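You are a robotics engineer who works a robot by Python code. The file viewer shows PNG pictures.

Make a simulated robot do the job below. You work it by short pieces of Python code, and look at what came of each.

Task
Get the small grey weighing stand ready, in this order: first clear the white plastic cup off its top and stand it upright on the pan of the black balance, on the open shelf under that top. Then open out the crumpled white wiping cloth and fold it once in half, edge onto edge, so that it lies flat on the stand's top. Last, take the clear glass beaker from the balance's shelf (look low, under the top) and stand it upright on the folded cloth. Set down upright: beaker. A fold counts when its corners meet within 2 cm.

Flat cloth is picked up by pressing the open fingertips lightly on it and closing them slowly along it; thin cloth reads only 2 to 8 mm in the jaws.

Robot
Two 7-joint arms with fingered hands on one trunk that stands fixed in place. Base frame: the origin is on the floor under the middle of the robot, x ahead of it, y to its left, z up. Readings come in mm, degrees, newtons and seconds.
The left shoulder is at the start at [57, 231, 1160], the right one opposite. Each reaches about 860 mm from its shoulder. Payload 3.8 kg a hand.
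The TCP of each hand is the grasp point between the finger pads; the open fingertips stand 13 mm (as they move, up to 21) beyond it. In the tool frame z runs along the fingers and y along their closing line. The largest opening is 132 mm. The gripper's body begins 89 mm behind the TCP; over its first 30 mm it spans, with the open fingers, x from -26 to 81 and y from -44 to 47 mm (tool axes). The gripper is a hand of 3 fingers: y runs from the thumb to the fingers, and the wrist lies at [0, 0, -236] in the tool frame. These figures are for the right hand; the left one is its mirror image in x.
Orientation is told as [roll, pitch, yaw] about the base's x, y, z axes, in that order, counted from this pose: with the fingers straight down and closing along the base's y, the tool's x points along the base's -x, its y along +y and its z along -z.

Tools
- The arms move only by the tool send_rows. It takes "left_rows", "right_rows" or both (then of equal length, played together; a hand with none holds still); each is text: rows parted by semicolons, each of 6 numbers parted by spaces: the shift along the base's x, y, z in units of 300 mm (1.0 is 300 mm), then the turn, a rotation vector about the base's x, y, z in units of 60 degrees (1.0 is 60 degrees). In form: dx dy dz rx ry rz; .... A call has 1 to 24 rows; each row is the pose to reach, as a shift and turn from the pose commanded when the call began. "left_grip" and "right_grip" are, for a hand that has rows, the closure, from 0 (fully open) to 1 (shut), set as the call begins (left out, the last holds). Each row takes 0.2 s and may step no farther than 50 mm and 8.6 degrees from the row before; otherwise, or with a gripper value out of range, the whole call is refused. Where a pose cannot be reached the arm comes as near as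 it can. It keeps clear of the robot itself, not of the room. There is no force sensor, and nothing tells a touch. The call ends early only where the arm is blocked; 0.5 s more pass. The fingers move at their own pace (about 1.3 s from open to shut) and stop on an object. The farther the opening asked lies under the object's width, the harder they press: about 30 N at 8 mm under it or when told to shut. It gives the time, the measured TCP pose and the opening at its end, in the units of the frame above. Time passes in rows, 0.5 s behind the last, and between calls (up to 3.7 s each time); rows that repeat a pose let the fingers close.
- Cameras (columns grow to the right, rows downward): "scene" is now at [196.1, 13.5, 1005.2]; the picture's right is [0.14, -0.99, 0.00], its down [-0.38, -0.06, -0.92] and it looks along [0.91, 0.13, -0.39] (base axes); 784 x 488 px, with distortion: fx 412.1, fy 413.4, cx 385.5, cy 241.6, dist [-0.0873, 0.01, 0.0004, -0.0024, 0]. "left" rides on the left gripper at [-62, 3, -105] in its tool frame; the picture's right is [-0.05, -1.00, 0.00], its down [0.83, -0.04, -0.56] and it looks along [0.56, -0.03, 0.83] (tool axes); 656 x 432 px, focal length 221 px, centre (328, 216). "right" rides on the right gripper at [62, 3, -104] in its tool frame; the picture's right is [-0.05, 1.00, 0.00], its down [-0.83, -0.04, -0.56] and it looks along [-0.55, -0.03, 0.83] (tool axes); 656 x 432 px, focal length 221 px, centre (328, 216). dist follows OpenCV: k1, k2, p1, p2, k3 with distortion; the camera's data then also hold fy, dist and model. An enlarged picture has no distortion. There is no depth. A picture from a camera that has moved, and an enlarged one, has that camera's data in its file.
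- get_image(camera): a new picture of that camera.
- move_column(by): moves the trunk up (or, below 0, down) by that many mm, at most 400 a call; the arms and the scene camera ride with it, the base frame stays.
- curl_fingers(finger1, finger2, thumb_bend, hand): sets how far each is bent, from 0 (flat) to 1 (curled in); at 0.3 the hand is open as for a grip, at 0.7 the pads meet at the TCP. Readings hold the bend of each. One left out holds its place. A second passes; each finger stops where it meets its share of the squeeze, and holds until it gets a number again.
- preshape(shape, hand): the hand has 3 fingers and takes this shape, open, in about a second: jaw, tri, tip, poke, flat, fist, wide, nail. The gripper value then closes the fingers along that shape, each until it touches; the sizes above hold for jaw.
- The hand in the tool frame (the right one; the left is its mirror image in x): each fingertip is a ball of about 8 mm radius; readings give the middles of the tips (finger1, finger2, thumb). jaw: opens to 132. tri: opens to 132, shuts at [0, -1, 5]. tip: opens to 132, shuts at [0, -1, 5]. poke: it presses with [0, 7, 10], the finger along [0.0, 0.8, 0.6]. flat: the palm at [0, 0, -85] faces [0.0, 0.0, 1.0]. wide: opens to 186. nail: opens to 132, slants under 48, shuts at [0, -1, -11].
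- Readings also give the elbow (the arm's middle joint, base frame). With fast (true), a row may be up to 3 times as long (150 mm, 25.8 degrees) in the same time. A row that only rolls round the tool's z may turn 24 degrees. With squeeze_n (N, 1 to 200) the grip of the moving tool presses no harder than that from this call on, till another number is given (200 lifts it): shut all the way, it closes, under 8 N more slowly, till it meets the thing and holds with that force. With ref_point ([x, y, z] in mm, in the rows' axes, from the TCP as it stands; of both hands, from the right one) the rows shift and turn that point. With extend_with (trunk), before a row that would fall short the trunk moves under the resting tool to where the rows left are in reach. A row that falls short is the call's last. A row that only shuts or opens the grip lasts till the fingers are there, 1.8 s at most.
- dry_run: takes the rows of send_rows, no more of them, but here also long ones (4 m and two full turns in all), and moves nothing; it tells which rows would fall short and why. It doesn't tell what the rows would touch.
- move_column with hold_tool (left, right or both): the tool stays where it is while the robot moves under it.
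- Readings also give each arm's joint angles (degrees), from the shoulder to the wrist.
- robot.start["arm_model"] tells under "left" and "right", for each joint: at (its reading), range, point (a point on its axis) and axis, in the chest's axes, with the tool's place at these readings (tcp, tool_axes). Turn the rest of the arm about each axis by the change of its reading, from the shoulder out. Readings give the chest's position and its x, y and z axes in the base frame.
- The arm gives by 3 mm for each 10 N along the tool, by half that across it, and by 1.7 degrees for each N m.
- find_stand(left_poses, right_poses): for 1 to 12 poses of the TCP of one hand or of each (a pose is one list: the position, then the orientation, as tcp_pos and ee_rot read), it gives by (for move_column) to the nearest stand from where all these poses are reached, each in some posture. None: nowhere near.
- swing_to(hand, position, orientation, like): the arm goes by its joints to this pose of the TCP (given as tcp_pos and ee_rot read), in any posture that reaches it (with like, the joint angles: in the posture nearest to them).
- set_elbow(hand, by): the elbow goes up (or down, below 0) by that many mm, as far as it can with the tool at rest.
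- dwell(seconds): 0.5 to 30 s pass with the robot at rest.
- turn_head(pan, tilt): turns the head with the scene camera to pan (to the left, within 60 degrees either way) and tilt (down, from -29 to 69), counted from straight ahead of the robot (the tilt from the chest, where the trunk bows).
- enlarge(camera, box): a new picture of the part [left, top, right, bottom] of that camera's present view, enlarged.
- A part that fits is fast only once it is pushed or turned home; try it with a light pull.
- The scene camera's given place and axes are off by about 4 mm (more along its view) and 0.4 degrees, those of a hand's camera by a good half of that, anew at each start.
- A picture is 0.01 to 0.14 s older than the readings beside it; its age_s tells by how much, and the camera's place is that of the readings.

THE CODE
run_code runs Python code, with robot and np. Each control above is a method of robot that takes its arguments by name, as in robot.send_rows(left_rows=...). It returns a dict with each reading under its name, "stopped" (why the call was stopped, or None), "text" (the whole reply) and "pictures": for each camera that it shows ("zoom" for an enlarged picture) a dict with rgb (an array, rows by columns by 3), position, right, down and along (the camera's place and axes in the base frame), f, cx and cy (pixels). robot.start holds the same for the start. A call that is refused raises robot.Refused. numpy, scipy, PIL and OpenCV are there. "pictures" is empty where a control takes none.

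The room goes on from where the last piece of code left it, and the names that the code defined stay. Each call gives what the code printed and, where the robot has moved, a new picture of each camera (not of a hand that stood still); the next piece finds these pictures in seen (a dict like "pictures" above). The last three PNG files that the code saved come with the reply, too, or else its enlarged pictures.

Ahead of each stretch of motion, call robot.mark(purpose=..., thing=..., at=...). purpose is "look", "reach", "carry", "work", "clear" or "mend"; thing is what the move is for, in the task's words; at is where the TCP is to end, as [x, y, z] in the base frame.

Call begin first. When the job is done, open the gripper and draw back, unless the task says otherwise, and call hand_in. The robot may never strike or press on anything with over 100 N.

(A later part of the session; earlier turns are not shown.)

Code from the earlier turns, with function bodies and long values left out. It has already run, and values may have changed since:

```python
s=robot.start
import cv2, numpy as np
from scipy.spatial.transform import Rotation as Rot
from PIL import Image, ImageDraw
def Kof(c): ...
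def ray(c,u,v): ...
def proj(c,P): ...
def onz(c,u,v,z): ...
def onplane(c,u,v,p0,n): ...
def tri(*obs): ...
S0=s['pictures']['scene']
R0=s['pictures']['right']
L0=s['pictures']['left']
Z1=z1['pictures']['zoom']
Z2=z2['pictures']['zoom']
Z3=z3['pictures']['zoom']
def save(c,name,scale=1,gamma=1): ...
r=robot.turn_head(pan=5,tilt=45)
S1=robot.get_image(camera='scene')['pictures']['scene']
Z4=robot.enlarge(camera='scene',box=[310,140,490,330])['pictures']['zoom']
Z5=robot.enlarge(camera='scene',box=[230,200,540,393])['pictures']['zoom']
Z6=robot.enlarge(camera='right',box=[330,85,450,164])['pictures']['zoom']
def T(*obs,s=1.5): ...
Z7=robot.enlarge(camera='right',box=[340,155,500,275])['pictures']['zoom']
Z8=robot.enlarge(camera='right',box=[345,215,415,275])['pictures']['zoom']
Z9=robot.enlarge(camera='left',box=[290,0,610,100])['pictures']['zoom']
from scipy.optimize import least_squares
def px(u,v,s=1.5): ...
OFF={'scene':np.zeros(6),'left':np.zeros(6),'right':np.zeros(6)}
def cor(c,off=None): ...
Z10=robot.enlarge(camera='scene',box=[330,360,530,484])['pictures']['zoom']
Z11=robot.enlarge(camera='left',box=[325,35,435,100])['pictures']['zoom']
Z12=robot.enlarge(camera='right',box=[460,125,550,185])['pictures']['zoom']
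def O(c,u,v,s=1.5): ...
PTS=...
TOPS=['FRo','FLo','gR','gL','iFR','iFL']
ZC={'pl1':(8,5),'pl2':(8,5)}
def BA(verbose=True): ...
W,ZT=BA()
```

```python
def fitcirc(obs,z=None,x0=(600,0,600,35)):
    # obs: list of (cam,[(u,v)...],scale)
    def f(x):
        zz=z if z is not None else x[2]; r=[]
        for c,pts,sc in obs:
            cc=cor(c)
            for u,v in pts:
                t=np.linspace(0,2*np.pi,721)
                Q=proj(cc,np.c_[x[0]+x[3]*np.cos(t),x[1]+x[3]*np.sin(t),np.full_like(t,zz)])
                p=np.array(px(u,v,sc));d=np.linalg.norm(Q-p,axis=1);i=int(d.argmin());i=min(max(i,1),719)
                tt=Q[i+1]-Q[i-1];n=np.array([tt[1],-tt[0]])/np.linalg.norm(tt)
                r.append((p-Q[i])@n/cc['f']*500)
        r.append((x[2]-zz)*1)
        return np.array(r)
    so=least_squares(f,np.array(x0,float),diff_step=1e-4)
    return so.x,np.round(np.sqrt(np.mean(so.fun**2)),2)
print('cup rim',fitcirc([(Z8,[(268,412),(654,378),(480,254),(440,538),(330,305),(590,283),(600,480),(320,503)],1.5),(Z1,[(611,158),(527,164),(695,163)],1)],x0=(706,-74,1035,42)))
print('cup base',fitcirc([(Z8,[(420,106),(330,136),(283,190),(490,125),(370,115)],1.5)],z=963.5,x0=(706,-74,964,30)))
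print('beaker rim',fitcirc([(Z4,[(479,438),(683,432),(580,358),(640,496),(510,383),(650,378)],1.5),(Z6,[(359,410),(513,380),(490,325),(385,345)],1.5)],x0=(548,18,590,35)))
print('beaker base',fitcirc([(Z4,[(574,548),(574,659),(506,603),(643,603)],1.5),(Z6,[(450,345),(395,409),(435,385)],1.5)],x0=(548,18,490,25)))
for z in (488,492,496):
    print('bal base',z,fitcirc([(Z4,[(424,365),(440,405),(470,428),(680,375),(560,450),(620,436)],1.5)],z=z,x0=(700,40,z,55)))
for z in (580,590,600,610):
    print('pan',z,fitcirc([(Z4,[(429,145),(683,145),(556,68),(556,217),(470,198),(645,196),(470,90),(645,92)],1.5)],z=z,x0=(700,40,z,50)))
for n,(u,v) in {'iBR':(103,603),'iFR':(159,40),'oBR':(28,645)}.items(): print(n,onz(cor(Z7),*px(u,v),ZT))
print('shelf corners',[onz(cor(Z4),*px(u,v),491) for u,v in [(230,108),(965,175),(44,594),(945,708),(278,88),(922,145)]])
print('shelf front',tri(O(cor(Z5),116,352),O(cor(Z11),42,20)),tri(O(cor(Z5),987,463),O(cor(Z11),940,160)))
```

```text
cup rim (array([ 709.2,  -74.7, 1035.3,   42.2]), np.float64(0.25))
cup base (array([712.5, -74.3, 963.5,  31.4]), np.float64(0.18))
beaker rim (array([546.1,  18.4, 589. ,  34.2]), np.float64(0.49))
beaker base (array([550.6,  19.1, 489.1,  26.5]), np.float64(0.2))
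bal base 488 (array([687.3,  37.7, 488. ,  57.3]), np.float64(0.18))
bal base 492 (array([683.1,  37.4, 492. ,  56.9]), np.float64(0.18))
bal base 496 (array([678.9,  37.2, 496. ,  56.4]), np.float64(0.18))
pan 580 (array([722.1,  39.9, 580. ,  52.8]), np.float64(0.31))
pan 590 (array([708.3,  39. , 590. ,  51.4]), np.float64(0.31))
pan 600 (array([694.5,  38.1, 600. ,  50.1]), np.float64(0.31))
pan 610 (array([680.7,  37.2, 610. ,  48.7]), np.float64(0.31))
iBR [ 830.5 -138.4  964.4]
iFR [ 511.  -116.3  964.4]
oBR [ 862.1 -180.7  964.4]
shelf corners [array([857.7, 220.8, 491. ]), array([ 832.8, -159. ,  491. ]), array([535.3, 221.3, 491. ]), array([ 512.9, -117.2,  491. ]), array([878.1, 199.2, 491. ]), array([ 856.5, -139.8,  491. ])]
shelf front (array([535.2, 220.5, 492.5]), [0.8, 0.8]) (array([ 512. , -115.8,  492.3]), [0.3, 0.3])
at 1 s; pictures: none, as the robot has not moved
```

```python
from scipy.spatial.transform import Slerp
from scipy.interpolate import PchipInterpolator
RB=np.diag([-1.,1,-1])
def Rm(r,p,y): return Rot.from_euler('xyz',[r,p,y],degrees=True).as_matrix()@RB
def rpy(R): return Rot.from_matrix(R@RB.T).as_euler('xyz',degrees=True)
LAST=r
CMD={h:(np.array(s[h+'_tcp_pos'],float),Rm(*s[h+'_ee_rot'])) for h in('left','right')}
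def sync(h):
    CMD[h]=(np.array(LAST[h+'_tcp_pos'],float),Rm(*LAST[h+'_ee_rot']))
def dense(start,wps,smooth=True):
    P=[start[0]]+[np.array(w[0],float) for w in wps]
    Rs=[start[1]]+[(w[1] if np.shape(w[1])==(3,3) else Rm(*w[1])) for w in wps]
    L=[0]
    for i in range(1,len(P)):
        a=np.degrees(Rot.from_matrix(Rs[i]@Rs[i-1].T).magnitude())
        L.append(L[-1]+max(np.linalg.norm(P[i]-P[i-1]),a*5.5,1e-3))
    L=np.array(L);t=np.linspace(0,L[-1],600)
    Pp=PchipInterpolator(L,np.array(P))(t) if smooth and len(P)>2 else np.c_[[np.interp(t,L,np.array(P)[:,k]) for k in range(3)]].T
    Rr=Slerp(L,Rot.from_matrix(Rs))(t)
    d=np.maximum(np.linalg.norm(np.diff(Pp,axis=0),axis=1),np.degrees((Rr[1:]*Rr[:-1].inv()).magnitude())*5.8)
    return np.r_[0,np.cumsum(d)],Pp,Rr
def plan(step=40,n=None,smooth=True,ease=True,**hands):
    D={h:dense(CMD[h],w,smooth) for h,w in hands.items()}
    Lm=max(d[0][-1] for d in D.values())
    if n is None: n=max(1,int(np.ceil(Lm/step+(1 if ease and Lm>step else 0))))
    w=np.ones(n)
    if ease and n>=3: w[0]=.6;w[-1]=.45
    u=np.cumsum(w)/w.sum();out={}
    for h,(S,Pp,Rr) in D.items():
        idx=np.interp(u*S[-1],S+np.arange(len(S))*1e-9,np.arange(len(S))); idx[-1]=len(S)-1
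        sl=Slerp(np.arange(len(S)),Rr)
        out[h]=[(np.array([np.interp(i,np.arange(len(S)),Pp[:,k]) for k in range(3)]),sl(i).as_matrix()) for i in idx]
    return out
def rows(base,ps):
    return '; '.join(' '.join('%.5f'%v for v in np.r_[(p-base[0])/300,np.degrees(Rot.from_matrix(R@base[1].T).as_rotvec())/60]) for p,R in ps)
def brief(r,hs=('left','right')):
    print('t',r.get('time'),'stopped',r.get('stopped'),'chest',r.get('chest position'))
    for h in hs: print(h,r[h+'_tcp_pos'],r[h+'_ee_rot'],'w',r[h+'_grip_width'],'elb',r[h+'_elbow'],'q',r[h+'_joint angles'])
def run(pl,grip=None,**kw):
    global LAST
    n=len(next(iter(pl.values())));nch=int(np.ceil(n/24));sz=int(np.ceil(n/nch))
    for i in range(0,n,sz):
        a={h+'_rows':rows(CMD[h],ps[i:i+sz]) for h,ps in pl.items()}
        if i==0 and grip:
            for h,g in grip.items(): a[h+'_grip']=g
        r=robot.send_rows(**a,**kw);LAST=r
        for h,ps in pl.items(): CMD[h]=ps[i:i+sz][-1]
        err=max(np.linalg.norm(np.array(r[h+'_tcp_pos'])-CMD[h][0]) for h in pl)
        if r['stopped'] or err>12:
            print('!!',r['text']);
            if r['stopped']:
                for h in pl: sync(h)
            return r
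    brief(r,tuple(pl));return r
def go(step=40,n=None,grip=None,smooth=True,ease=True,kw={},**hands):
    return run(plan(step=step,n=n,smooth=smooth,ease=ease,**hands),grip,**kw)
def dry(**hands):
    a={h+'_rows':rows(CMD[h],[(np.array(p,float),R if np.shape(R)==(3,3) else Rm(*R)) for p,R in w]) for h,w in hands.items()}
    r=robot.dry_run(**a);print(r['text']);return r
def shot(cam):
    c=robot.get_image(camera=cam)['pictures'][cam];c['cam']=cam;return c
def zoom(cam,box):
    c=robot.enlarge(camera=cam,box=[int(b) for b in box])['pictures']['zoom'];c['cam']=cam;return c
def TC(*obs): return tri(*[(cor(c),u,v) for c,u,v in obs])
print('cloth loop',TC(O(Z7,255,325),O(Z1,626,262,1)),TC(O(Z7,430,370),O(Z1,480,178,1)))
nf=np.array([.9977,-.068,0])
print('apron',[onplane(cor(S0),*px(u,v,2),W['FRo'],nf) for u,v in[(380,398),(1232,456)]])
o=(0,-57,-12)
d=dry(left=[((640,-55,1110),o),((709,-74,1014),o),((700,-70,1090),o),((400,20,1060),o),((380,30,760),(0,-57,-15)),((560,30,690),(0,-57,-15)),((683,37,658),(0,-57,-15))])
print(d.keys())
```

```text
cloth loop (array([633.1, -74.5, 989.6]), [0.5, 0.5]) (array([ 635.9,   -6.7, 1024.9]), [1.6, 1.6])
apron [array([495.8, 221.6, 906.1]), array([ 473.1, -112.4,  906.1])]
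left hand would fall short: row 4, 5, 6, 7 (row 4: joint 4 at its end (1 is at the shoulder); short by 28.0 mm and 0.0 degrees; another posture of the arm reaches the last pose; with extend_with the robot looks for a place from which the rows are in reach)
left fingertips at the last pose, as now bent (base frame): [[713.0, 105.0, 664.0], [701.0, 108.0, 644.0], [668.0, -37.0, 655.0]]
dict_keys(['stopped', 'text', 'left hand would fall short', 'left fingertips at the last pose, as now bent (base frame)', 'pictures'])
at 1 s; pictures: scene
```

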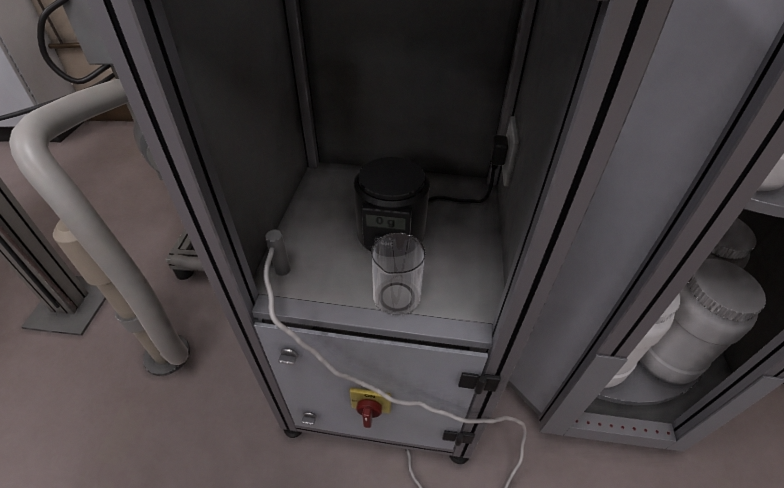

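```python
AM=s['arm_model']
def chest(r=None):
    r=r or LAST
    return np.array(r['chest position'],float),np.array(r['chest axes'],float).T
def fk(h,q,ch=None):
    m=AM[h];cp,cR=ch or chest()
    R=np.eye(3);t=np.zeros(3);pts=[];axs=[]
    for i in range(7):
        a=np.array(m['axis'][i]);a=a/np.linalg.norm(a);p=np.array(m['point'][i])
        pts.append(R@p+t);axs.append(R@a)
        Ri=Rot.from_rotvec(a*np.radians(q[i]-m['at'][i])).as_matrix()
        t=R@(p-Ri@p)+t;R=R@Ri
    tcp=R@np.array(m['tcp'])+t;Rt=R@np.array(m['tool_axes']).T
    return cR@tcp+cp,cR@Rt,np.array(pts)@cR.T+cp,np.array(axs)@cR.T
print(fk('left',s['left_joint angles'])[:3])
def ik(h,p,R,q0,ch=None,wq=0.02,ez=None):
    lo,hi=np.array(AM[h]['range']).T
    q0=np.clip(q0,lo+.01,hi-.01)
    def f(q):
        a,b,pts,_=fk(h,q,ch)
        r=np.r_[a-p,np.degrees(Rot.from_matrix(b@R.T).as_rotvec())*4,(q-q0)*wq]
        if ez is not None: r=np.r_[r,(pts[3,2]-ez)*.05]
        return r
    so=least_squares(f,q0,bounds=(lo,hi));return so.x,np.linalg.norm(so.fun[:6])
def follow(h,ps,q0,ch=None,pr=True):
    q=np.array(q0,float);out=[]
    for p,R in ps:
        q,e=ik(h,p,R,q,ch);pts=fk(h,q,ch)[2];out.append(q)
        if pr: print(p,rpy(R),'err %.1f'%e,'q',np.round(q),'elb',np.round(pts[3]),'wr',np.round(pts[5]))
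    return out
wp=[((640,-55,1110),o),((709,-74,1014),o),((700,-70,1090),o),((540,10,1090),(0,-57,-35)),((400,60,1040),(0,-57,-55)),((385,60,880),(0,-57,-50)),((420,50,720),(0,-57,-30)),((560,40,690),(0,-57,-18)),((683,37,658),(0,-57,-15))]
pl=plan(step=90,left=wp)
qs=follow('left',pl['left'],s['left_joint angles'])
d=dry(left=wp)
```

```text
(array([ 380.5,  218.4, 1305.7]), array([[-1., -0., -0.],
       [-0.,  1., -0.],
       [ 0., -0., -1.]]), array([[  39.3,  174.1, 1125.9],
       [  56.3,  231.2, 1160.7],
       [  93.6,  289.5, 1228.2],
       [ 196.6,  403.4, 1396.3],
       [ 262.1,  357.9, 1456.2],
       [ 380.8,  218.4, 1542.1],
       [ 380.8,  218.4, 1487.2]]))
[ 408.4  175.4 1295.9] [-0.7 -5.9 -1.1] err 0.0 q [ 166.   67. -102.   85.  -46.  107.  -39.] elb [ 208.  384. 1403.] wr [ 384.  179. 1531.]
[ 456.9  106.7 1270.4] [ -1.4 -16.3  -3. ] err 0.0 q [ 163.   60. -102.   88.  -53.   93.  -36.] elb [ 229.  351. 1407.] wr [ 391.  116. 1497.]
[ 507.9   45.  1234.3] [ -1.8 -27.4  -5. ] err 0.0 q [ 160.   54. -103.   91.  -64.   78.  -30.] elb [ 252.  318. 1404.] wr [ 400.   62. 1444.]
[ 561.6   -6.9 1188. ] [ -1.7 -39.4  -7.3] err 0.0 q [ 156.   47. -106.   95.  -80.   63.  -20.] elb [ 278.  285. 1391.] wr [ 414.   19. 1371.]
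[ 618.1  -45.1 1132.7] [ -0.8 -52.  -10.4] err 0.0 q [ 148.   40. -109.   96. -105.   53.   -3.] elb [ 313.  252. 1359.] wr [ 435.   -8. 1278.]
[ 673.1  -65.3 1067.5] [  0. -57. -12.] err 0.0 q [ 139.   33. -112.   87. -121.   48.    5.] elb [ 349.  222. 1306.] wr [ 479.  -24. 1196.]
[ 707.5  -73.3 1036.9] [  0. -57. -12.] err 0.0 q [ 134.   28. -113.   77. -121.   44.    3.] elb [ 363.  202. 1274.] wr [ 514.  -32. 1166.]
[ 677.7  -58.5 1090. ] [  0.  -57.  -17.8] err 0.0 q [ 140.   37. -111.   88. -118.   42.   -3.] elb [ 344.  245. 1315.] wr [ 489.    2. 1219.]
[ 599.7  -18.  1090. ] [  0.  -57.  -27.7] err 0.0 q [ 141.   53. -110.  111. -128.   40.   -0.] elb [ 317.  331. 1329.] wr [ 424.   74. 1219.]
[ 519.6   18.2 1088.7] [  0.  -57.  -37.7] err 0.0 q [ 143.   68. -111.  129. -133.   36.   -4.] elb [ 276.  403. 1328.] wr [ 363.  139. 1217.]
[ 439.6   48.  1068.5] [  0. -57. -47.] err 0.0 q [ 145.   81. -117.  144. -139.   30.   -7.] elb [ 231.  459. 1313.] wr [ 304.  193. 1197.]
[ 393.2   60.  1007. ] [  0.  -57.  -53.6] err 26.1 q [ 145.   81. -133.  144. -164.   16.    3.] elb [ 231.  463. 1307.] wr [ 311.  225. 1144.]
[385.9  60.  919.3] [ -0.  -57.  -51.1] err 16.6 q [  25.    8.   -1.  144. -138.   95. -107.] elb [105. 273. 808.] wr [ 282.  219. 1043.]
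[388.1  58.8 831.6] [  0.  -57.  -44.7] err 0.0 q [   7.    5.  -11.  140. -152.   75. -114.] elb [ -0. 263. 805.] wr [247. 198. 960.]
[406.1  53.1 745.8] [  0.  -57.  -35.1] err 0.0 q [  -0.   -1.  -15.  126. -162.   55. -117.] elb [-42. 231. 813.] wr [244. 167. 875.]
[472.9  44.9 703.9] [  0.  -57.  -24.4] err 9.5 q [   5.  -23.    0.  110. -164.   47. -136.] elb [ -7. 116. 831.] wr [292. 137. 825.]
[559.6  40.  690.1] [  0. -57. -18.] err 23.7 q [  22.  -23.   11.   92. -164.   39. -135.] elb [ 71. 113. 829.] wr [369. 125. 799.]
[644.9  37.4 668.5] [  0.  -57.  -15.9] err 21.3 q [  43.  -23.   29.   69. -164.   29. -142.] elb [162. 104. 854.] wr [451. 111. 777.]
[683.  37. 658.] [ -0. -57. -15.] err 16.4 q [  56.  -23.   47.   54. -164.   23. -154.] elb [213.  96. 884.] wr [489.  99. 769.]
left hand would fall short: row 5, 6, 7, 8, 9 (row 5: joint 4, 5 at its end (1 is at the shoulder); short by 35.0 mm and 4.0 degrees; another posture of the arm reaches the last pose; with extend_with the robot looks for a place from which the rows are in reach)
left fingertips at the last pose, as now bent (base frame): [[713.0, 105.0, 664.0], [701.0, 108.0, 644.0], [668.0, -37.0, 655.0]]
at 1 s; pictures: scene
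```

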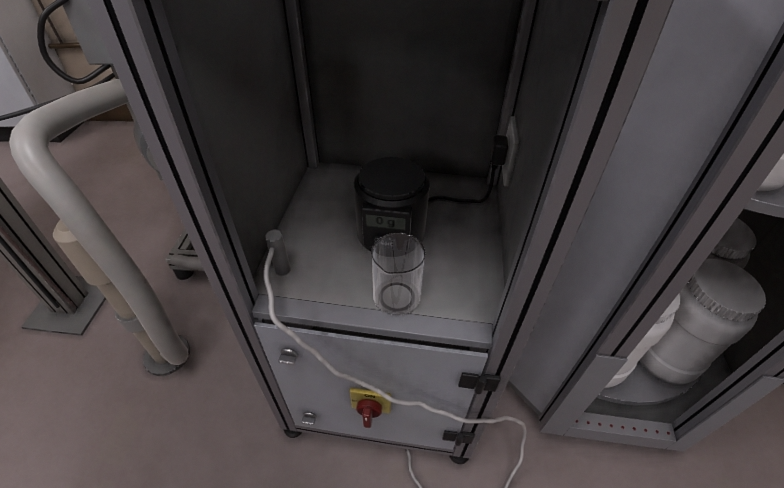

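```python
def rodr(a,th):
    K=np.array([[0,-a[2],a[1]],[a[2],0,-a[0]],[-a[1],a[0],0]]);return np.eye(3)+np.sin(th)*K+(1-np.cos(th))*K@K
_AX={h:np.array(AM[h]['axis'])/np.linalg.norm(AM[h]['axis'],axis=1)[:,None] for h in AM};_PT={h:np.array(AM[h]['point']) for h in AM}
def fk(h,q,ch=None):
    m=AM[h];cp,cR=ch or chest()
    R=cR.copy();t=cp.copy();pts=np.zeros((7,3));axs=np.zeros((7,3))
    for i in range(7):
        a=_AX[h][i];p=_PT[h][i];pts[i]=R@p+t;axs[i]=R@a
        Ri=rodr(a,np.radians(q[i]-m['at'][i]));t=R@(p-Ri@p)+t;R=R@Ri
    return R@np.array(m['tcp'])+t,R@np.array(m['tool_axes']).T,pts,axs
def ik(h,p,R,q0,ch=None,it=60,ez=None):
    lo,hi=np.array(AM[h]['range']).T;q=np.clip(np.array(q0,float),lo,hi)
    for k in range(it):
        a,b,pts,ax=fk(h,q,ch)
        e=np.r_[p-a,cv2.Rodrigues(R@b.T)[0][:,0]*230]
        J=np.r_[np.cross(ax,a-pts).T,ax.T*230]
        if ez is not None:
            je=np.cross(ax,pts[3]-pts)[:,2];je[3:]=0;J=np.r_[J,[je*.15]];e=np.r_[e,np.clip(ez-pts[3,2],-40,40)*.15]
        if np.linalg.norm(e)<.2: break
        fr=np.ones(7)
        for _ in range(3):
            Jf=J*fr;dq=np.degrees(Jf.T@np.linalg.solve(Jf@Jf.T+100*np.eye(len(e)),e))
            bad=((q<=lo)&(dq<0))|((q>=hi)&(dq>0))
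            if not bad.any():break
            fr[bad]=0
        q=np.clip(q+dq*min(1,15/max(1e-6,abs(dq).max())),lo,hi)
    return q,np.linalg.norm(e[:6])
def fam(h,p,o,n=80,ch=None):
    R=o if np.shape(o)==(3,3) else Rm(*o);lo,hi=np.array(AM[h]['range']).T;rg=np.random.default_rng(0);res={}
    for i in range(n):
        q,e=ik(h,np.array(p,float),R,rg.uniform(lo,hi),ch)
        if e<1:
            el=fk(h,q,ch)[2][3];res[(q[5]>0,round(el[2]/50),round(el[1]/120))]=(q,el)
    print('--',h,p,o)
    for k in sorted(res): print(np.round(res[k][0]),np.round(res[k][1]))
fam('left',(683,37,658),(0,-57,-15))
fam('left',(420,50,720),(0,-57,-30))
fam('left',(400,60,1040),(0,-57,-55))
fam('left',(709,-74,1014),o)
```

```text
-- left (683, 37, 658) (0, -57, -15)
[ 52. -20.  32.  57.  -2. -25.  55.] [206. 108. 873.]
[ 51.   9. -29.  57. -10. -29. 129.] [243. 236. 863.]
[ 53. -21.  35.  57.  -1. -25.  52.] [206. 103. 876.]
[ 65.  23. -68.  58.  -9. -33. 172.] [303. 279. 920.]
[  79.   24.  -96.   58.   -6.  -35. -161.] [341. 270. 971.]
[ 99. -21. 146.  57.  12. -31. -47.] [ 302.   54. 1016.]
[  93.   18. -128.   57.   -1.  -36. -130.] [ 368.  221. 1024.]
[  99.   11. -147.   57.    2.  -36. -112.] [ 370.  180. 1044.]
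[  97.   14. -140.   57.    1.  -36. -119.] [ 370.  197. 1038.]
-- left (420, 50, 720) (0, -57, -30)
[  1.   1. -18. 121.  10. -48.  72.] [-35. 237. 811.]
[ 12.  25. -35. 121.  -4. -46. 112.] [ 36. 358. 822.]
[ -4. -23.  -5. 120.  18. -54.  40.] [-49. 115. 842.]
[ 19.  33. -44. 122.  -9. -47. 127.] [ 76. 393. 840.]
[ 41.  47. -70. 122. -19. -55. 162.] [188. 436. 905.]
[  65.   50.  -98.  123.  -23.  -63. -172.] [281. 418. 974.]
[ 50.  49. -80. 123. -21. -58. 172.] [223. 436. 930.]
[  66.   50.  -99.  123.  -23.  -64. -171.] [284. 417. 977.]
[  93.   38. -130.  122.  -21.  -75. -141.] [ 367.  324. 1060.]
[ 107.   22. -147.  121.  -15.  -82. -119.] [ 387.  226. 1102.]
[  -3.  -16.   -9.  120. -164.   52. -131.] [-50. 150. 829.]
[ 31.  43. -58. 122. 164.  51. -31.] [142. 427. 876.]
[  72.   48. -106.  122.  157.   66.   15.] [304. 404. 995.]
-- left (400, 60, 1040) (0, -57, -55)
[-54. 128.  79. 141.  54. -25. 147.] [ 193.  494. 1253.]
[-39. 130.  63. 142.  48. -21. 156.] [ 189.  484. 1278.]
[  -4.  147.   25.  143.  -27.  -15. -118.] [ 170.  409. 1371.]
[ -11.  141.   33.  143.    2.  -13. -150.] [ 176.  437. 1345.]
[ -43.  129.   68.  142. -129.   22.  -27.] [ 191.  487. 1269.]
[ -21.  135.   44.  142. -150.   15.   -2.] [ 183.  462. 1315.]
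[ -4. 147.  25. 143. 153.  15.  62.] [ 170.  409. 1371.]
[ -15.  138.   38.  143. -163.   13.   13.] [ 179.  450. 1331.]
-- left (709, -74, 1014) (0, -57, -12)
[ 79.  -7.  -7.  75. -11. -77. 111.] [317. 116. 975.]
[ 80. -23.  15.  75. -27. -71.  94.] [278.  51. 981.]
[ 80.  -2. -15.  75.  -5. -78. 117.] [331. 138. 981.]
[ 94.  21. -50.  76.  23. -73. 146.] [ 381.  223. 1066.]
[ 97.  24. -57.  76.  27. -71. 151.] [ 385.  231. 1087.]
[112.  30. -82.  77.  42. -60. 167.] [ 389.  237. 1172.]
[ 134.   26. -118.   77.   57.  -41. -172.] [ 362.  190. 1271.]
[ 149.   11. -147.   76.   66.  -21. -151.] [ 315.  108. 1315.]
[ 136.   24. -121.   77.   59.  -39. -170.] [ 358.  182. 1279.]
[ 79. -17.   6.  75. 159.  74. -80.] [293.  76. 974.]
[ 80. -23.  14.  76. 153.  71. -86.] [278.  51. 980.]
[ 79. -20.  11.  75. 156.  72. -83.] [284.  61. 977.]
[  89.   16.  -41.   76. -164.   75.  -41.] [ 372.  208. 1038.]
[ 103.   27.  -67.   77. -147.   67.  -23.] [ 389.  237. 1120.]
[ 106.   28.  -73.   77. -143.   65.  -19.] [ 390.  239. 1140.]
[ 122.   30.  -98.   77. -131.   53.   -4.] [ 381.  224. 1219.]
[ 128.   28. -108.   77. -127.   47.    2.] [ 373.  209. 1246.]
[ 149.   11. -147.   76. -114.   21.   29.] [ 315.  108. 1315.]
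at 1 s; pictures: none, as the robot has not moved
```

```python
pre=np.array([600,-25,1160.]);opre=(0,-57,-15)
qa,e=ik('left',pre,Rm(*opre),[94,21,-50,76,23,-73,146],ez=1060);print(qa,e,fk('left',qa)[2][3])
q0=np.array(s['left_joint angles'])
for u in np.linspace(0,1,11):
    q=q0+(qa-q0)*u;a,b,pts,_=fk('left',q)
    p0=np.array(s['left_tcp_pos']);dd=pre-p0;t=np.clip((a-p0)@dd/(dd@dd),0,1)
    print(np.round(a),'dev',round(np.linalg.norm(a-p0-t*dd)),'z',np.round(b[:,2],2)*100,'elb',np.round(pts[3]),'wr',np.round(pts[5]))
CMDs=dict(CMD);CMD['left']=(pre,Rm(*opre))
wp=[((709,-74,1014),opre),((700,-70,1090),opre),((540,-20,1090),(0,-57,-35)),((400,-20,1040),(0,-57,-55)),((385,0,880),(0,-57,-50)),((420,30,720),(0,-57,-30)),((560,40,690),(0,-57,-18)),((683,37,658),(0,-57,-15))]
pl=plan(step=70,left=wp);qs=follow('left',pl['left'],qa)
CMD=CMDs
```

```text
[  91.6   17.7  -23.2  103.7   20.9 -106.6  129.4] 0.0674813442778041 [ 379.   218.1 1061.1]
[ 380.  218. 1306.] dev 0 z [  -0.   -0. -100.] elb [ 197.  403. 1396.] wr [ 381.  218. 1542.]
[ 407.   87. 1292.] dev 76 z [  5. -32. -95.] elb [ 230.  379. 1391.] wr [ 395.  163. 1515.]
[ 404.  -37. 1302.] dev 173 z [  0. -64. -77.] elb [ 263.  356. 1377.] wr [ 404.  114. 1484.]
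[ 389. -135. 1339.] dev 269 z [ -8. -88. -47.] elb [ 296.  333. 1356.] wr [ 407.   73. 1450.]
[ 385. -195. 1394.] dev 343 z [ -9. -99. -10.] elb [ 325.  312. 1327.] wr [ 406.   40. 1418.]
[ 409. -214. 1447.] dev 379 z [  3. -97.  24.] elb [ 350.  293. 1291.] wr [ 402.   15. 1390.]
[ 463. -200. 1473.] dev 372 z [ 28. -85.  46.] elb [ 370.  275. 1251.] wr [ 397.    0. 1365.]
[ 533. -164. 1452.] dev 324 z [ 59. -67.  46.] elb [ 383.  259. 1206.] wr [ 394.   -6. 1344.]
[ 593. -118. 1382.] dev 239 z [ 84. -49.  24.] elb [ 389.  244. 1158.] wr [ 394.   -3. 1326.]
[ 620.  -71. 1276.] dev 126 z [ 93. -33. -14.] elb [ 388.  231. 1110.] wr [ 399.    8. 1309.]
[ 600.  -25. 1160.] dev 0 z [ 81. -22. -54.] elb [ 379.  218. 1061.] wr [ 409.   26. 1289.]
[ 618.9  -33.5 1125.8] [  0. -57. -15.] err 0.0 q [  88.   17.  -26.  101.   19. -101.  129.] elb [ 373.  220. 1041.] wr [ 427.   18. 1255.]
[ 653.9  -49.2 1071.3] [  0. -57. -15.] err 0.1 q [ 84.  16. -29.  94.  15. -90. 129.] elb [ 365.  217. 1017.] wr [ 462.    2. 1200.]
[ 695.9  -68.1 1023.3] [  0. -57. -15.] err 0.1 q [ 84.  13. -31.  81.  13. -79. 129.] elb [ 360.  203. 1009.] wr [ 504.  -17. 1152.]
[ 705.3  -72.3 1063.3] [  0. -57. -15.] err 0.0 q [ 89.  13. -29.  78.  15. -80. 127.] elb [ 370.  192. 1039.] wr [ 514.  -21. 1192.]
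[ 669.9  -56.8 1090. ] [  0.  -57.  -21.1] err 0.1 q [ 87.  17. -27.  89.  22. -86. 123.] elb [ 371.  220. 1033.] wr [ 485.   15. 1219.]
[ 607.4  -33.4 1090. ] [  0.  -57.  -27.9] err 0.0 q [ 80.  21. -24. 107.  28. -92. 121.] elb [ 360.  257. 1006.] wr [ 432.   59. 1219.]
[ 542.4  -20.  1090. ] [ -0.  -57.  -34.7] err 0.1 q [ 76.  24. -21. 121.  35. -98. 120.] elb [349. 279. 987.] wr [ 379.   93. 1219.]
[ 476.6  -20.  1080.5] [  0.  -57.  -42.6] err 0.0 q [  71.   24.  -19.  132.   41. -101.  120.] elb [336. 290. 967.] wr [ 331.  114. 1209.]
[ 414.9  -20.  1055.8] [  0.  -57.  -50.7] err 0.0 q [  65.   24.  -19.  142.   45. -101.  119.] elb [314. 302. 939.] wr [ 289.  133. 1185.]
[392.2 -16.7 999.6] [  0.  -57.  -53.4] err 6.7 q [  45.   -9.   -8.  144.   25. -115.   80.] elb [192. 158. 845.] wr [ 282.  141. 1130.]
[386.6  -8.  933.8] [  0.  -57.  -51.5] err 4.5 q [  24.  -23.   -8.  144.   14. -106.   55.] elb [ 79. 103. 834.] wr [ 268.  146. 1062.]
[385.2   1.9 867.9] [ -0.  -57.  -48.6] err 0.0 q [  9. -20. -11. 141.  16. -91.  49.] elb [ 10. 124. 826.] wr [254. 151. 997.]
[392.2  13.1 802.6] [ -0.  -57.  -41.7] err 0.0 q [ -1. -20. -12. 134.  16. -73.  46.] elb [-38. 130. 833.] wr [244. 145. 931.]
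[408.6  25.4 739.3] [  0.  -57.  -34.1] err 0.2 q [ -4. -20. -10. 123.  16. -57.  44.] elb [-53. 127. 838.] wr [244. 137. 868.]
[458.7  35.2 706.4] [ -0.  -57.  -25.6] err 0.2 q [  3. -23.  -5. 112.  10. -47.  49.] elb [-19. 114. 835.] wr [280. 121. 835.]
[524.5  39.2 696.5] [ -0.  -57.  -20.7] err 0.1 q [ 15. -23.   2. 101.   4. -43.  57.] elb [ 40. 114. 828.] wr [339. 110. 825.]
[589.7  39.9 682.8] [  0.  -57.  -17.3] err 0.1 q [ 29. -22.  10.  87.  -0. -38.  61.] elb [102. 111. 834.] wr [400.  99. 812.]
[654.1  38.6 666. ] [ -0.  -57.  -15.7] err 0.0 q [ 43. -18.  18.  68.  -2. -30.  65.] elb [171. 122. 849.] wr [463.  92. 795.]
[683.  37. 658.] [  0. -57. -15.] err 0.1 q [ 50. -16.  21.  57.  -4. -25.  68.] elb [205. 129. 863.] wr [492.  88. 787.]
at 1 s; pictures: none, as the robot has not moved
```

```python
from scipy.optimize import minimize
lo,hi=np.array(AM['left']['range']).T
pre=np.array([610,-20,1150.]);opre=(0,-57,-15)
qa,e=ik('left',pre,Rm(*opre),[94,21,-50,76,23,-73,146],ez=1070);print(qa,e,fk('left',qa)[2][3])
rp=fk('right',s['right_joint angles'])
def segd(p,a,b):
    t=np.clip((p-a)@(b-a)/((b-a)@(b-a)+1e-9),0,1);return np.linalg.norm(p-a-t*(b-a))
def evalp(qs,pr=False):
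    c=0
    for A,B in zip(qs[:-1],qs[1:]):
        F=[fk('left',A+(B-A)*u) for u in np.linspace(0,1,9)]
        for i,(a,b,pts,_) in enumerate(F):
            dev=segd(a,F[0][0],F[-1][0]);dr=min(segd(x,rp[0],rp[2][5]) for x in(a,pts[5],(a+pts[5])/2))
            c+=5*max(0,dev-140)+5*max(0,290-dr)+5*max(0,1150-a[2])+3*max(0,a[0]-700)+5*max(0,300-pts[5][0])
            if i: c+=np.linalg.norm(a-F[i-1][0])+.5*np.linalg.norm(pts[5]-F[i-1][2][5])+1.0*np.degrees(np.linalg.norm(cv2.Rodrigues(b@F[i-1][1].T)[0]))
            if pr: print(np.round(a),'dev',round(dev),'dr',round(dr),'z',np.round(b[:,2]*100),'cam',np.round(-b[:,0]*100),'elb',np.round(pts[3]),'wr',np.round(pts[5]))
        c+=2*abs(B-A).max()
    return c
best=None
for qi in ([130,60,-90,90,-20,0,40],[120,70,-110,100,-30,0,60],[110,50,-60,100,0,0,100]):
    so=minimize(lambda x:evalp([q0,np.clip(x,lo+5,hi-5),qa]),np.array(qi,float),method='Powell',options={'maxfev':1200,'xtol':.5})
    print(so.fun,so.x)
    if best is None or so.fun<best.fun: best=so
qm=np.clip(best.x,lo+5,hi-5);evalp([q0,qm,qa],True)
```

```text
[  92.1   22.8  -27.6  103.1   25.6 -102.4  133.5] 0.01795830963731527 [ 381.7  242.7 1070.4]
2356.2296022083196 [ 82.7  94.  -47.  104.1  10.3  36.6  44.1]
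2309.4781613441464 [ 65.6 109.6 -33.4 118.8  20.3  19.9  64.8]
2342.5278461939824 [ 84.1  98.3 -54.7 120.7  -6.4   9.5  65.1]
[ 380.  218. 1306.] dev 0 dr 397 z [  -0.   -0. -100.] cam [100.   0.  -0.] elb [ 197.  403. 1396.] wr [ 381.  218. 1542.]
[ 391.  176. 1266.] dev 52 dr 359 z [-10. -29. -95.] cam [ 98.  14. -15.] elb [ 220.  430. 1358.] wr [ 415.  245. 1490.]
[ 394.  143. 1249.] dev 86 dr 329 z [-17. -56. -81.] cam [ 88.  27. -38.] elb [ 230.  456. 1318.] wr [ 435.  276. 1440.]
[ 399.  124. 1252.] dev 99 dr 310 z [-19. -78. -60.] cam [ 68.  34. -65.] elb [ 226.  481. 1282.] wr [ 443.  307. 1394.]
[ 410.  120. 1265.] dev 96 dr 304 z [-12. -92. -38.] cam [ 37.  31. -88.] elb [ 212.  503. 1253.] wr [ 439.  337. 1354.]
[ 430.  130. 1278.] dev 80 dr 313 z [  1. -98. -17.] cam [  1.  17. -98.] elb [ 189.  521. 1233.] wr [ 427.  363. 1320.]
[ 455.  150. 1285.] dev 57 dr 335 z [ 19. -98.  -3.] cam [-34.  -4. -94.] elb [ 162.  534. 1223.] wr [ 409.  382. 1293.]
[ 481.  174. 1281.] dev 31 dr 364 z [ 39. -92.   4.] cam [-60. -28. -75.] elb [ 134.  541. 1224.] wr [ 389.  392. 1272.]
[ 505.  199. 1261.] dev 0 dr 397 z [ 57. -82.   2.] cam [-72. -52. -46.] elb [ 111.  542. 1236.] wr [ 370.  393. 1256.]
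[ 505.  199. 1261.] dev 0 dr 397 z [ 57. -82.   2.] cam [-72. -52. -46.] elb [ 111.  542. 1236.] wr [ 370.  393. 1256.]
[ 557.  199. 1280.] dev 54 dr 411 z [ 69. -71.  14.] cam [-68. -70. -21.] elb [ 156.  542. 1198.] wr [ 395.  368. 1246.]
[ 603.  196. 1289.] dev 97 dr 427 z [ 78. -59.  20.] cam [-61. -78.   8.] elb [ 203.  529. 1163.] wr [ 418.  335. 1240.]
[ 640.  185. 1284.] dev 126 dr 437 z [ 86. -47.  20.] cam [-51. -77.  39.] elb [ 249.  503. 1133.] wr [ 437.  296. 1238.]
[ 668.  163. 1268.] dev 140 dr 421 z [ 92. -37.  12.] cam [-35. -67.  65.] elb [ 291.  467. 1108.] wr [ 450.  250. 1239.]
[ 681.  129. 1243.] dev 135 dr 389 z [ 95. -30.  -1.] cam [-16. -52.  84.] elb [ 328.  420. 1090.] wr [ 456.  199. 1245.]
[ 678.   83. 1212.] dev 109 dr 334 z [ 95. -26. -18.] cam [  7. -37.  93.] elb [ 356.  366. 1078.] wr [ 453.  144. 1254.]
[ 654.   31. 1179.] dev 64 dr 275 z [ 90. -24. -36.] cam [ 31. -23.  92.] elb [ 374.  306. 1072.] wr [ 441.   88. 1265.]
[ 610.  -20. 1150.] dev 0 dr 215 z [ 81. -22. -54.] cam [ 53. -14.  84.] elb [ 382.  243. 1070.] wr [ 419.   31. 1279.]
at 1 s; pictures: none, as the robot has not moved
```

```python
def swing(h,p,R,like=None):
    global LAST
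    o=rpy(R) if np.shape(R)==(3,3) else np.array(R,float)
    k={} if like is None else {'like':[float(x) for x in like]}
    r=robot.swing_to(hand=h,position=[float(x) for x in p],orientation=[float(x) for x in o],**k)
    LAST=r;CMD[h]=(np.array(p,float),Rm(*o));brief(r,(h,))
    if r['stopped']: print(r['text']);sync(h)
    return r
robot.mark(purpose='reach',thing='white plastic cup',at=[709,-74,1014])
a,b,_,_=fk('left',qm)
r=swing('left',a,b,qm)
if not r['stopped'] and abs(np.array(r['left_joint angles'])-qm).max()<40:
    r=swing('left',pre,opre,qa)
```

```text
t 5.4 stopped None chest [20.5, -0.2, 1132.0]
left [505.9, 199.3, 1260.6] [91.4, 27.0, -144.1] w 132.0 elb [111.6, 541.1, 1235.0] q [66.9, 109.8, -35.0, 119.1, 21.0, 19.5, 64.1]
t 8.8 stopped None chest [22.0, -0.8, 1133.1]
left [610.5, -19.4, 1148.9] [0.1, -57.3, -14.9] w 132.0 elb [381.0, 303.6, 1173.1] q [106.5, 40.8, -51.9, 104.2, 45.1, -88.2, 154.3]
at 9 s; pictures: scene, left
```

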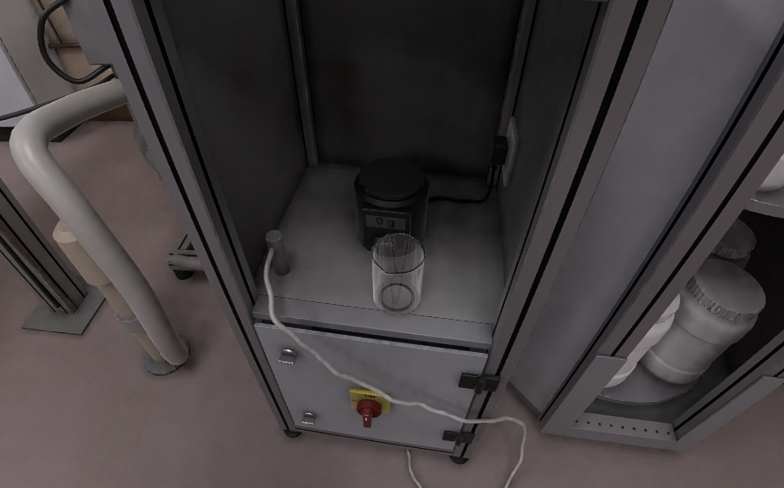

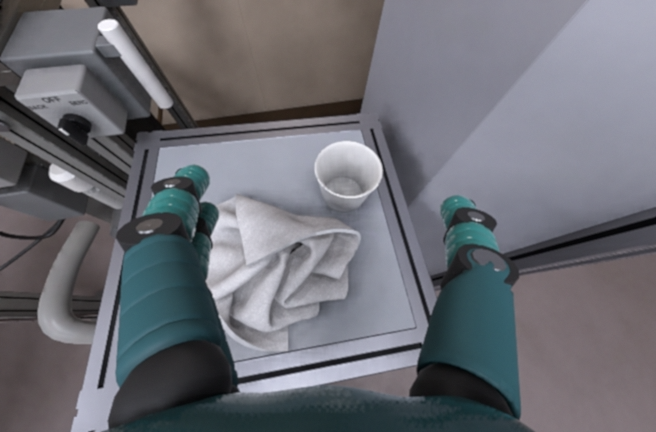

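```python
L1=shot('left');LZ1=zoom('left',[290,120,420,225]);LZ2=zoom('left',[190,180,380,360]);LZ3=zoom('left',[0,0,240,200])
def draw(c,name,pts=(),circ=(),sc=1.5,gamma=1,lines=()):
    im=(255*(c['rgb']/255.)**gamma).astype(np.uint8);im=cv2.resize(im,None,fx=sc,fy=sc,interpolation=cv2.INTER_CUBIC);cc=cor(c)
    for P in pts:
        u,v=(proj(cc,P)[0]+.5)*sc-.5;cv2.drawMarker(im,(int(round(u)),int(round(v))),(255,0,0),cv2.MARKER_CROSS,10,1)
    for x,y,z,rr in circ:
        t=np.linspace(0,2*np.pi,40)
        for u,v in (proj(cc,np.c_[x+rr*np.cos(t),y+rr*np.sin(t),0*t+z])+.5)*sc-.5: cv2.circle(im,(int(round(u)),int(round(v))),1,(255,0,0),-1)
    for ln in lines:
        Q=((proj(cc,np.array(ln))+.5)*sc-.5).round().astype(np.int32);cv2.polylines(im,[Q],False,(255,0,0),1)
    Image.fromarray(im).save(name)
draw(LZ1,'a.png',pts=[(830.5,-138.4,964.4)],circ=[(709.2,-74.7,1035.3,42.2),(712.5,-74.3,963.5,31.4)])
draw(LZ2,'b.png');draw(LZ3,'c.png')
print('post top',TC(O(L1,107,26,1),O(Z1,231,84,1)))
print('knob',TC(O(L1,70,125,1),O(Z1,98,170,1)))
print('box top front R',TC(O(L1,78,92,1),O(Z1,152,116,1)))
```

```text
post top (array([ 908.4,  172.6, 1102.7]), [0.6, 0.6])
knob (array([ 834.3,  254.1, 1041.1]), [0.8, 0.8])
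box top front R (array([ 841.5,  214.8, 1075.4]), [0.1, 0.1])
at 9 s; pictures: a.png, b.png, c.png
```

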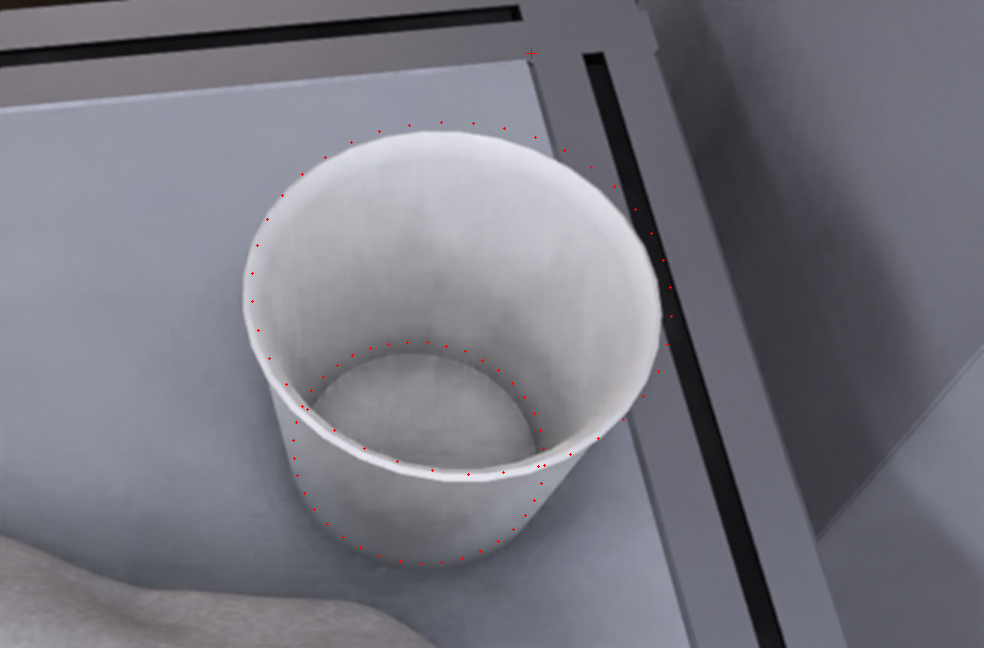

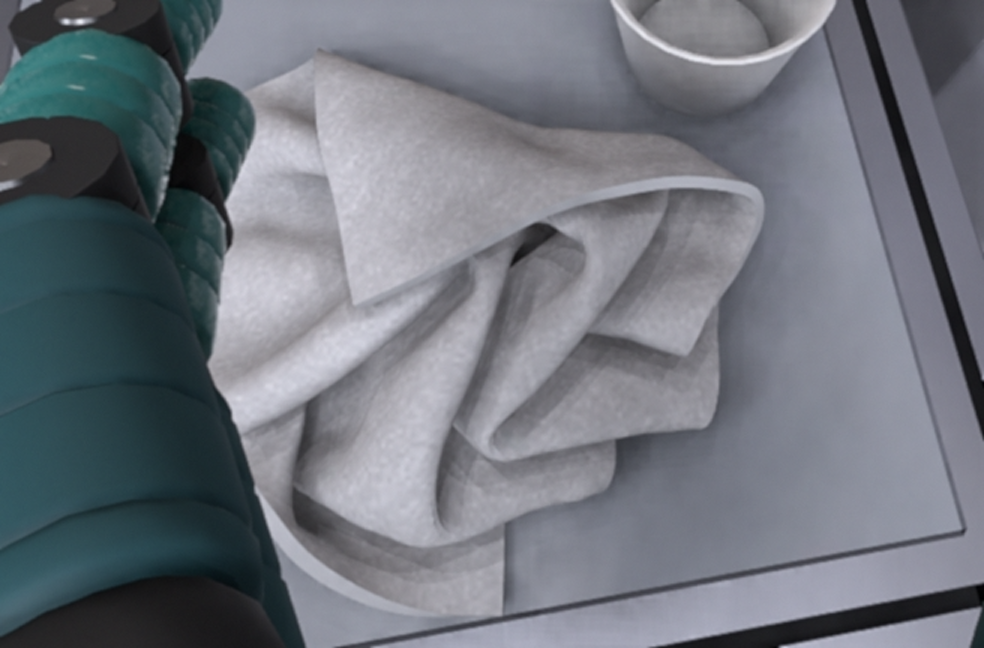

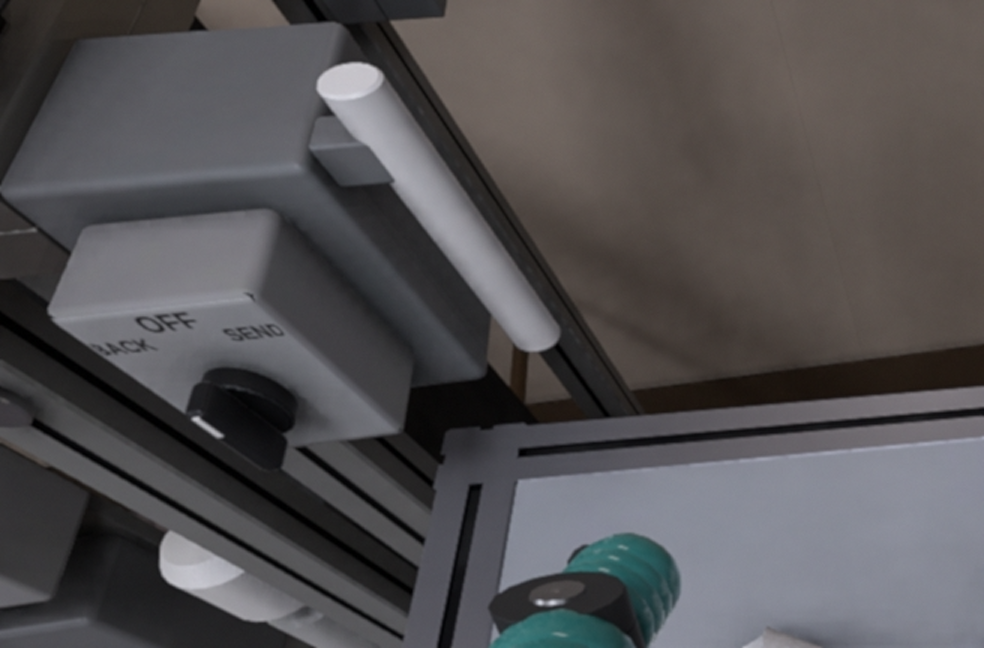

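```python
gc=np.array([705,-72,1017.])
r=go(left=[((668,-60,1072),opre),(gc,opre)],step=30,grip={'left':0.08})
L2=shot('left');R2=shot('right');RZ=zoom('right',[335,180,475,290])
draw(L2,'a.png',pts=[gc],circ=[(709.2,-73.5,1035.3,42.2)]);draw(RZ,'b.png')
print(r['left_fingertips'])
```

```text
t 10.6 stopped None chest [21.0, 1.0, 1131.9]
left [704.6, -72.2, 1016.7] [0.1, -57.3, -15.0] w 119.3 elb [388.4, 249.2, 1103.3] q [99.4, 27.7, -61.4, 79.6, 31.9, -67.7, 152.3]
[[-12.1, 69.1, 5.6], [11.9, 69.2, 5.0], [0.5, -69.3, 4.1]]
at 11 s; pictures: scene, left, a.png, b.png
```

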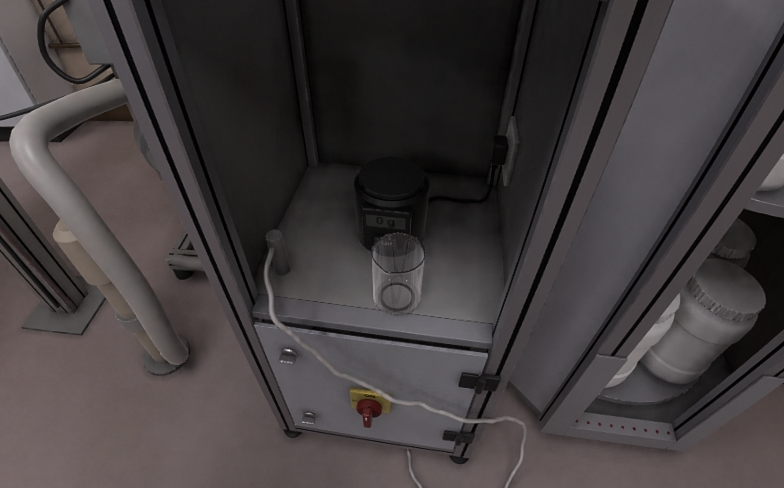

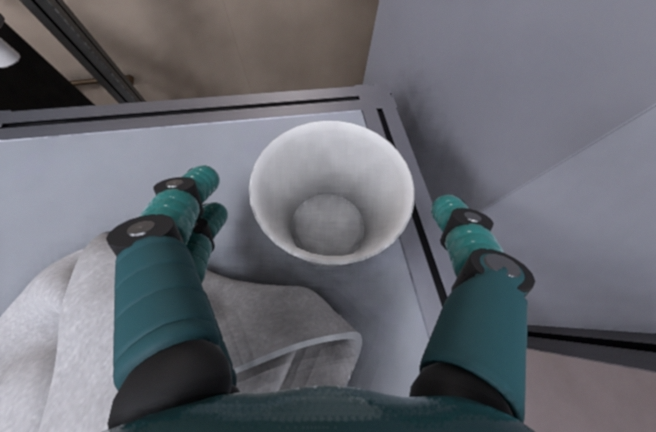

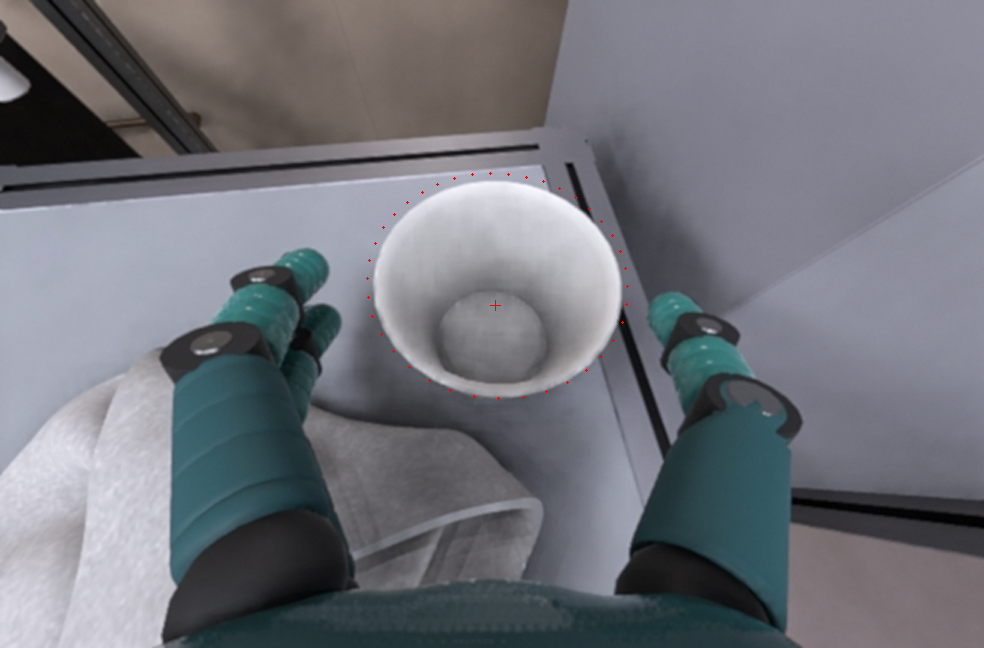

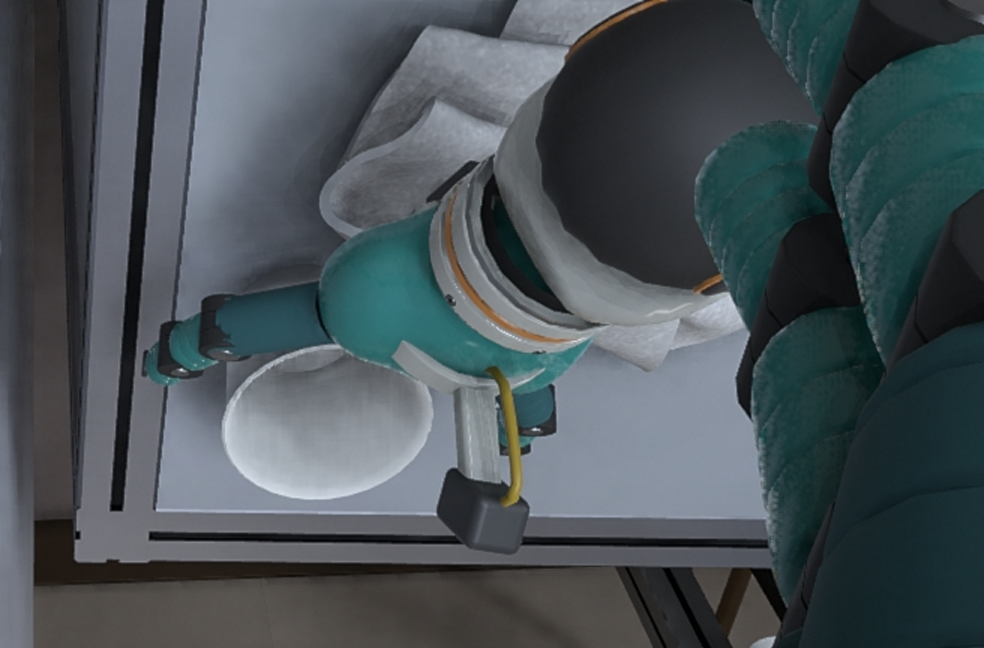

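```python
def grip(h,g,n=1,**kw):
    global LAST
    hs=[h] if isinstance(h,str) else h
    a={}
    for x in hs: a[x+'_rows']='; '.join(['0 0 0 0 0 0']*n);a[x+'_grip']=g
    r=robot.send_rows(**a,**kw);LAST=r;brief(r,hs)
    for x in hs: print(r[x+'_fingertips'])
    return r
r=grip('left',1.0,squeeze_n=8)
wp=[((702,-72,1075),opre),((660,-65,1100),(0,-57,-20)),((520,-45,1095),(0,-57,-35)),((405,-50,1050),(0,-57,-52)),((385,-45,900),(0,-57,-52)),((400,0,760),(0,-57,-38)),((450,30,700),(0,-57,-25)),((560,38,688),(0,-57,-18)),((678,39,680),(0,-57,-15))]
pl=plan(step=60,left=wp);qs=follow('left',pl['left'],LAST['left_joint angles'])
d=dry(left=pl['left'][:24])
```

```text
t 12.9 stopped None chest [21.0, 0.9, 1131.9]
left [704.3, -72.0, 1016.7] [0.1, -57.3, -14.9] w 75.4 elb [388.4, 249.2, 1103.3] q [99.4, 27.7, -61.4, 79.7, 31.9, -67.8, 152.3]
[[-11.8, 45.9, 6.2], [11.9, 40.3, 4.6], [-0.3, -51.9, 4.1]]
[ 704.1  -72.  1052.1] [  0. -57. -15.] err 0.0 q [103.  28. -60.  79.  35. -70. 150.] elb [ 390.  246. 1124.] wr [ 513.  -21. 1181.]
[ 675.6  -67.6 1096.6] [ -0.  -57.  -18.5] err 0.0 q [105.  32. -57.  87.  41. -73. 148.] elb [ 389.  266. 1145.] wr [ 488.   -5. 1225.]
[ 618.4  -57.5 1099.5] [  0.  -57.  -24.6] err 0.0 q [102.  39. -55. 102.  43. -76. 149.] elb [ 383.  305. 1140.] wr [ 438.   25. 1228.]
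[ 560.8  -47.9 1097.4] [  0.  -57.  -30.6] err 0.0 q [ 99.  44. -53. 115.  46. -78. 150.] elb [ 374.  338. 1136.] wr [ 390.   53. 1226.]
[ 502.6  -45.3 1092.9] [ -0.  -57.  -37.3] err 0.0 q [ 97.  48. -51. 126.  49. -78. 151.] elb [ 366.  359. 1132.] wr [ 345.   75. 1222.]
[ 446.3  -47.8 1077.7] [ -0.  -57.  -44.1] err 0.0 q [ 94.  49. -50. 136.  50. -77. 152.] elb [ 360.  372. 1122.] wr [ 304.   90. 1206.]
[ 402.9  -50.  1044.6] [ -0. -57. -52.] err 0.1 q [ 89.  51. -52. 143.  47. -72. 149.] elb [ 350.  387. 1098.] wr [ 281.  106. 1173.]
[391.  -48.8 987.4] [ -0. -57. -52.] err 0.2 q [ 59.  29. -36. 144.  34. -89. 124.] elb [288. 329. 916.] wr [ 269.  107. 1116.]
[385.8 -46.6 929.2] [ -0. -57. -52.] err 0.1 q [ 49.  31. -41. 143.  25. -80. 120.] elb [241. 353. 885.] wr [ 264.  110. 1058.]
[385.7 -40.8 871.1] [  0.  -57.  -49.2] err 0.1 q [ 40.  32. -46. 139.  15. -71. 118.] elb [195. 368. 862.] wr [ 256.  109. 1000.]
[390.4 -23.2 815.6] [  0.  -57.  -43.9] err 0.1 q [ 32.  32. -48. 134.   5. -63. 120.] elb [148. 379. 847.] wr [248. 114. 944.]
[399.5  -0.9 762.3] [ -0.  -57.  -38.3] err 0.1 q [ 25.  32. -48. 128.  -3. -55. 122.] elb [108. 383. 838.] wr [244. 122. 891.]
[426.1  21.2 715.9] [  0. -57. -30.] err 0.1 q [ 21.  27. -45. 118. -11. -49. 127.] elb [ 84. 365. 826.] wr [254. 120. 845.]
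[476.9  33.4 695.1] [ -0. -57. -23.] err 0.0 q [ 24.  23. -41. 109. -14. -48. 130.] elb [100. 338. 819.] wr [294. 111. 824.]
[535.   37.3 689.9] [  0.  -57.  -19.5] err 0.0 q [ 31.  20. -38.  99. -12. -46. 131.] elb [139. 318. 822.] wr [348. 104. 819.]
[593.3  38.5 685.3] [ -0.  -57.  -17.2] err 0.1 q [ 38.  17. -36.  87. -10. -43. 132.] elb [181. 296. 833.] wr [404.  97. 814.]
[651.7  38.9 681.4] [ -0.  -57.  -15.7] err 0.1 q [ 47.  15. -34.  73.  -8. -38. 132.] elb [225. 272. 852.] wr [461.  92. 810.]
[678.  39. 680.] [  0. -57. -15.] err 0.0 q [ 51.  13. -34.  65.  -7. -35. 132.] elb [246. 259. 864.] wr [487.  90. 809.]
every row is in reach
left fingertips at the last pose, as now bent (base frame): [[701.0, 80.0, 687.0], [686.0, 78.0, 667.0], [668.0, -12.0, 678.0]]
at 13 s; pictures: scene, left
```

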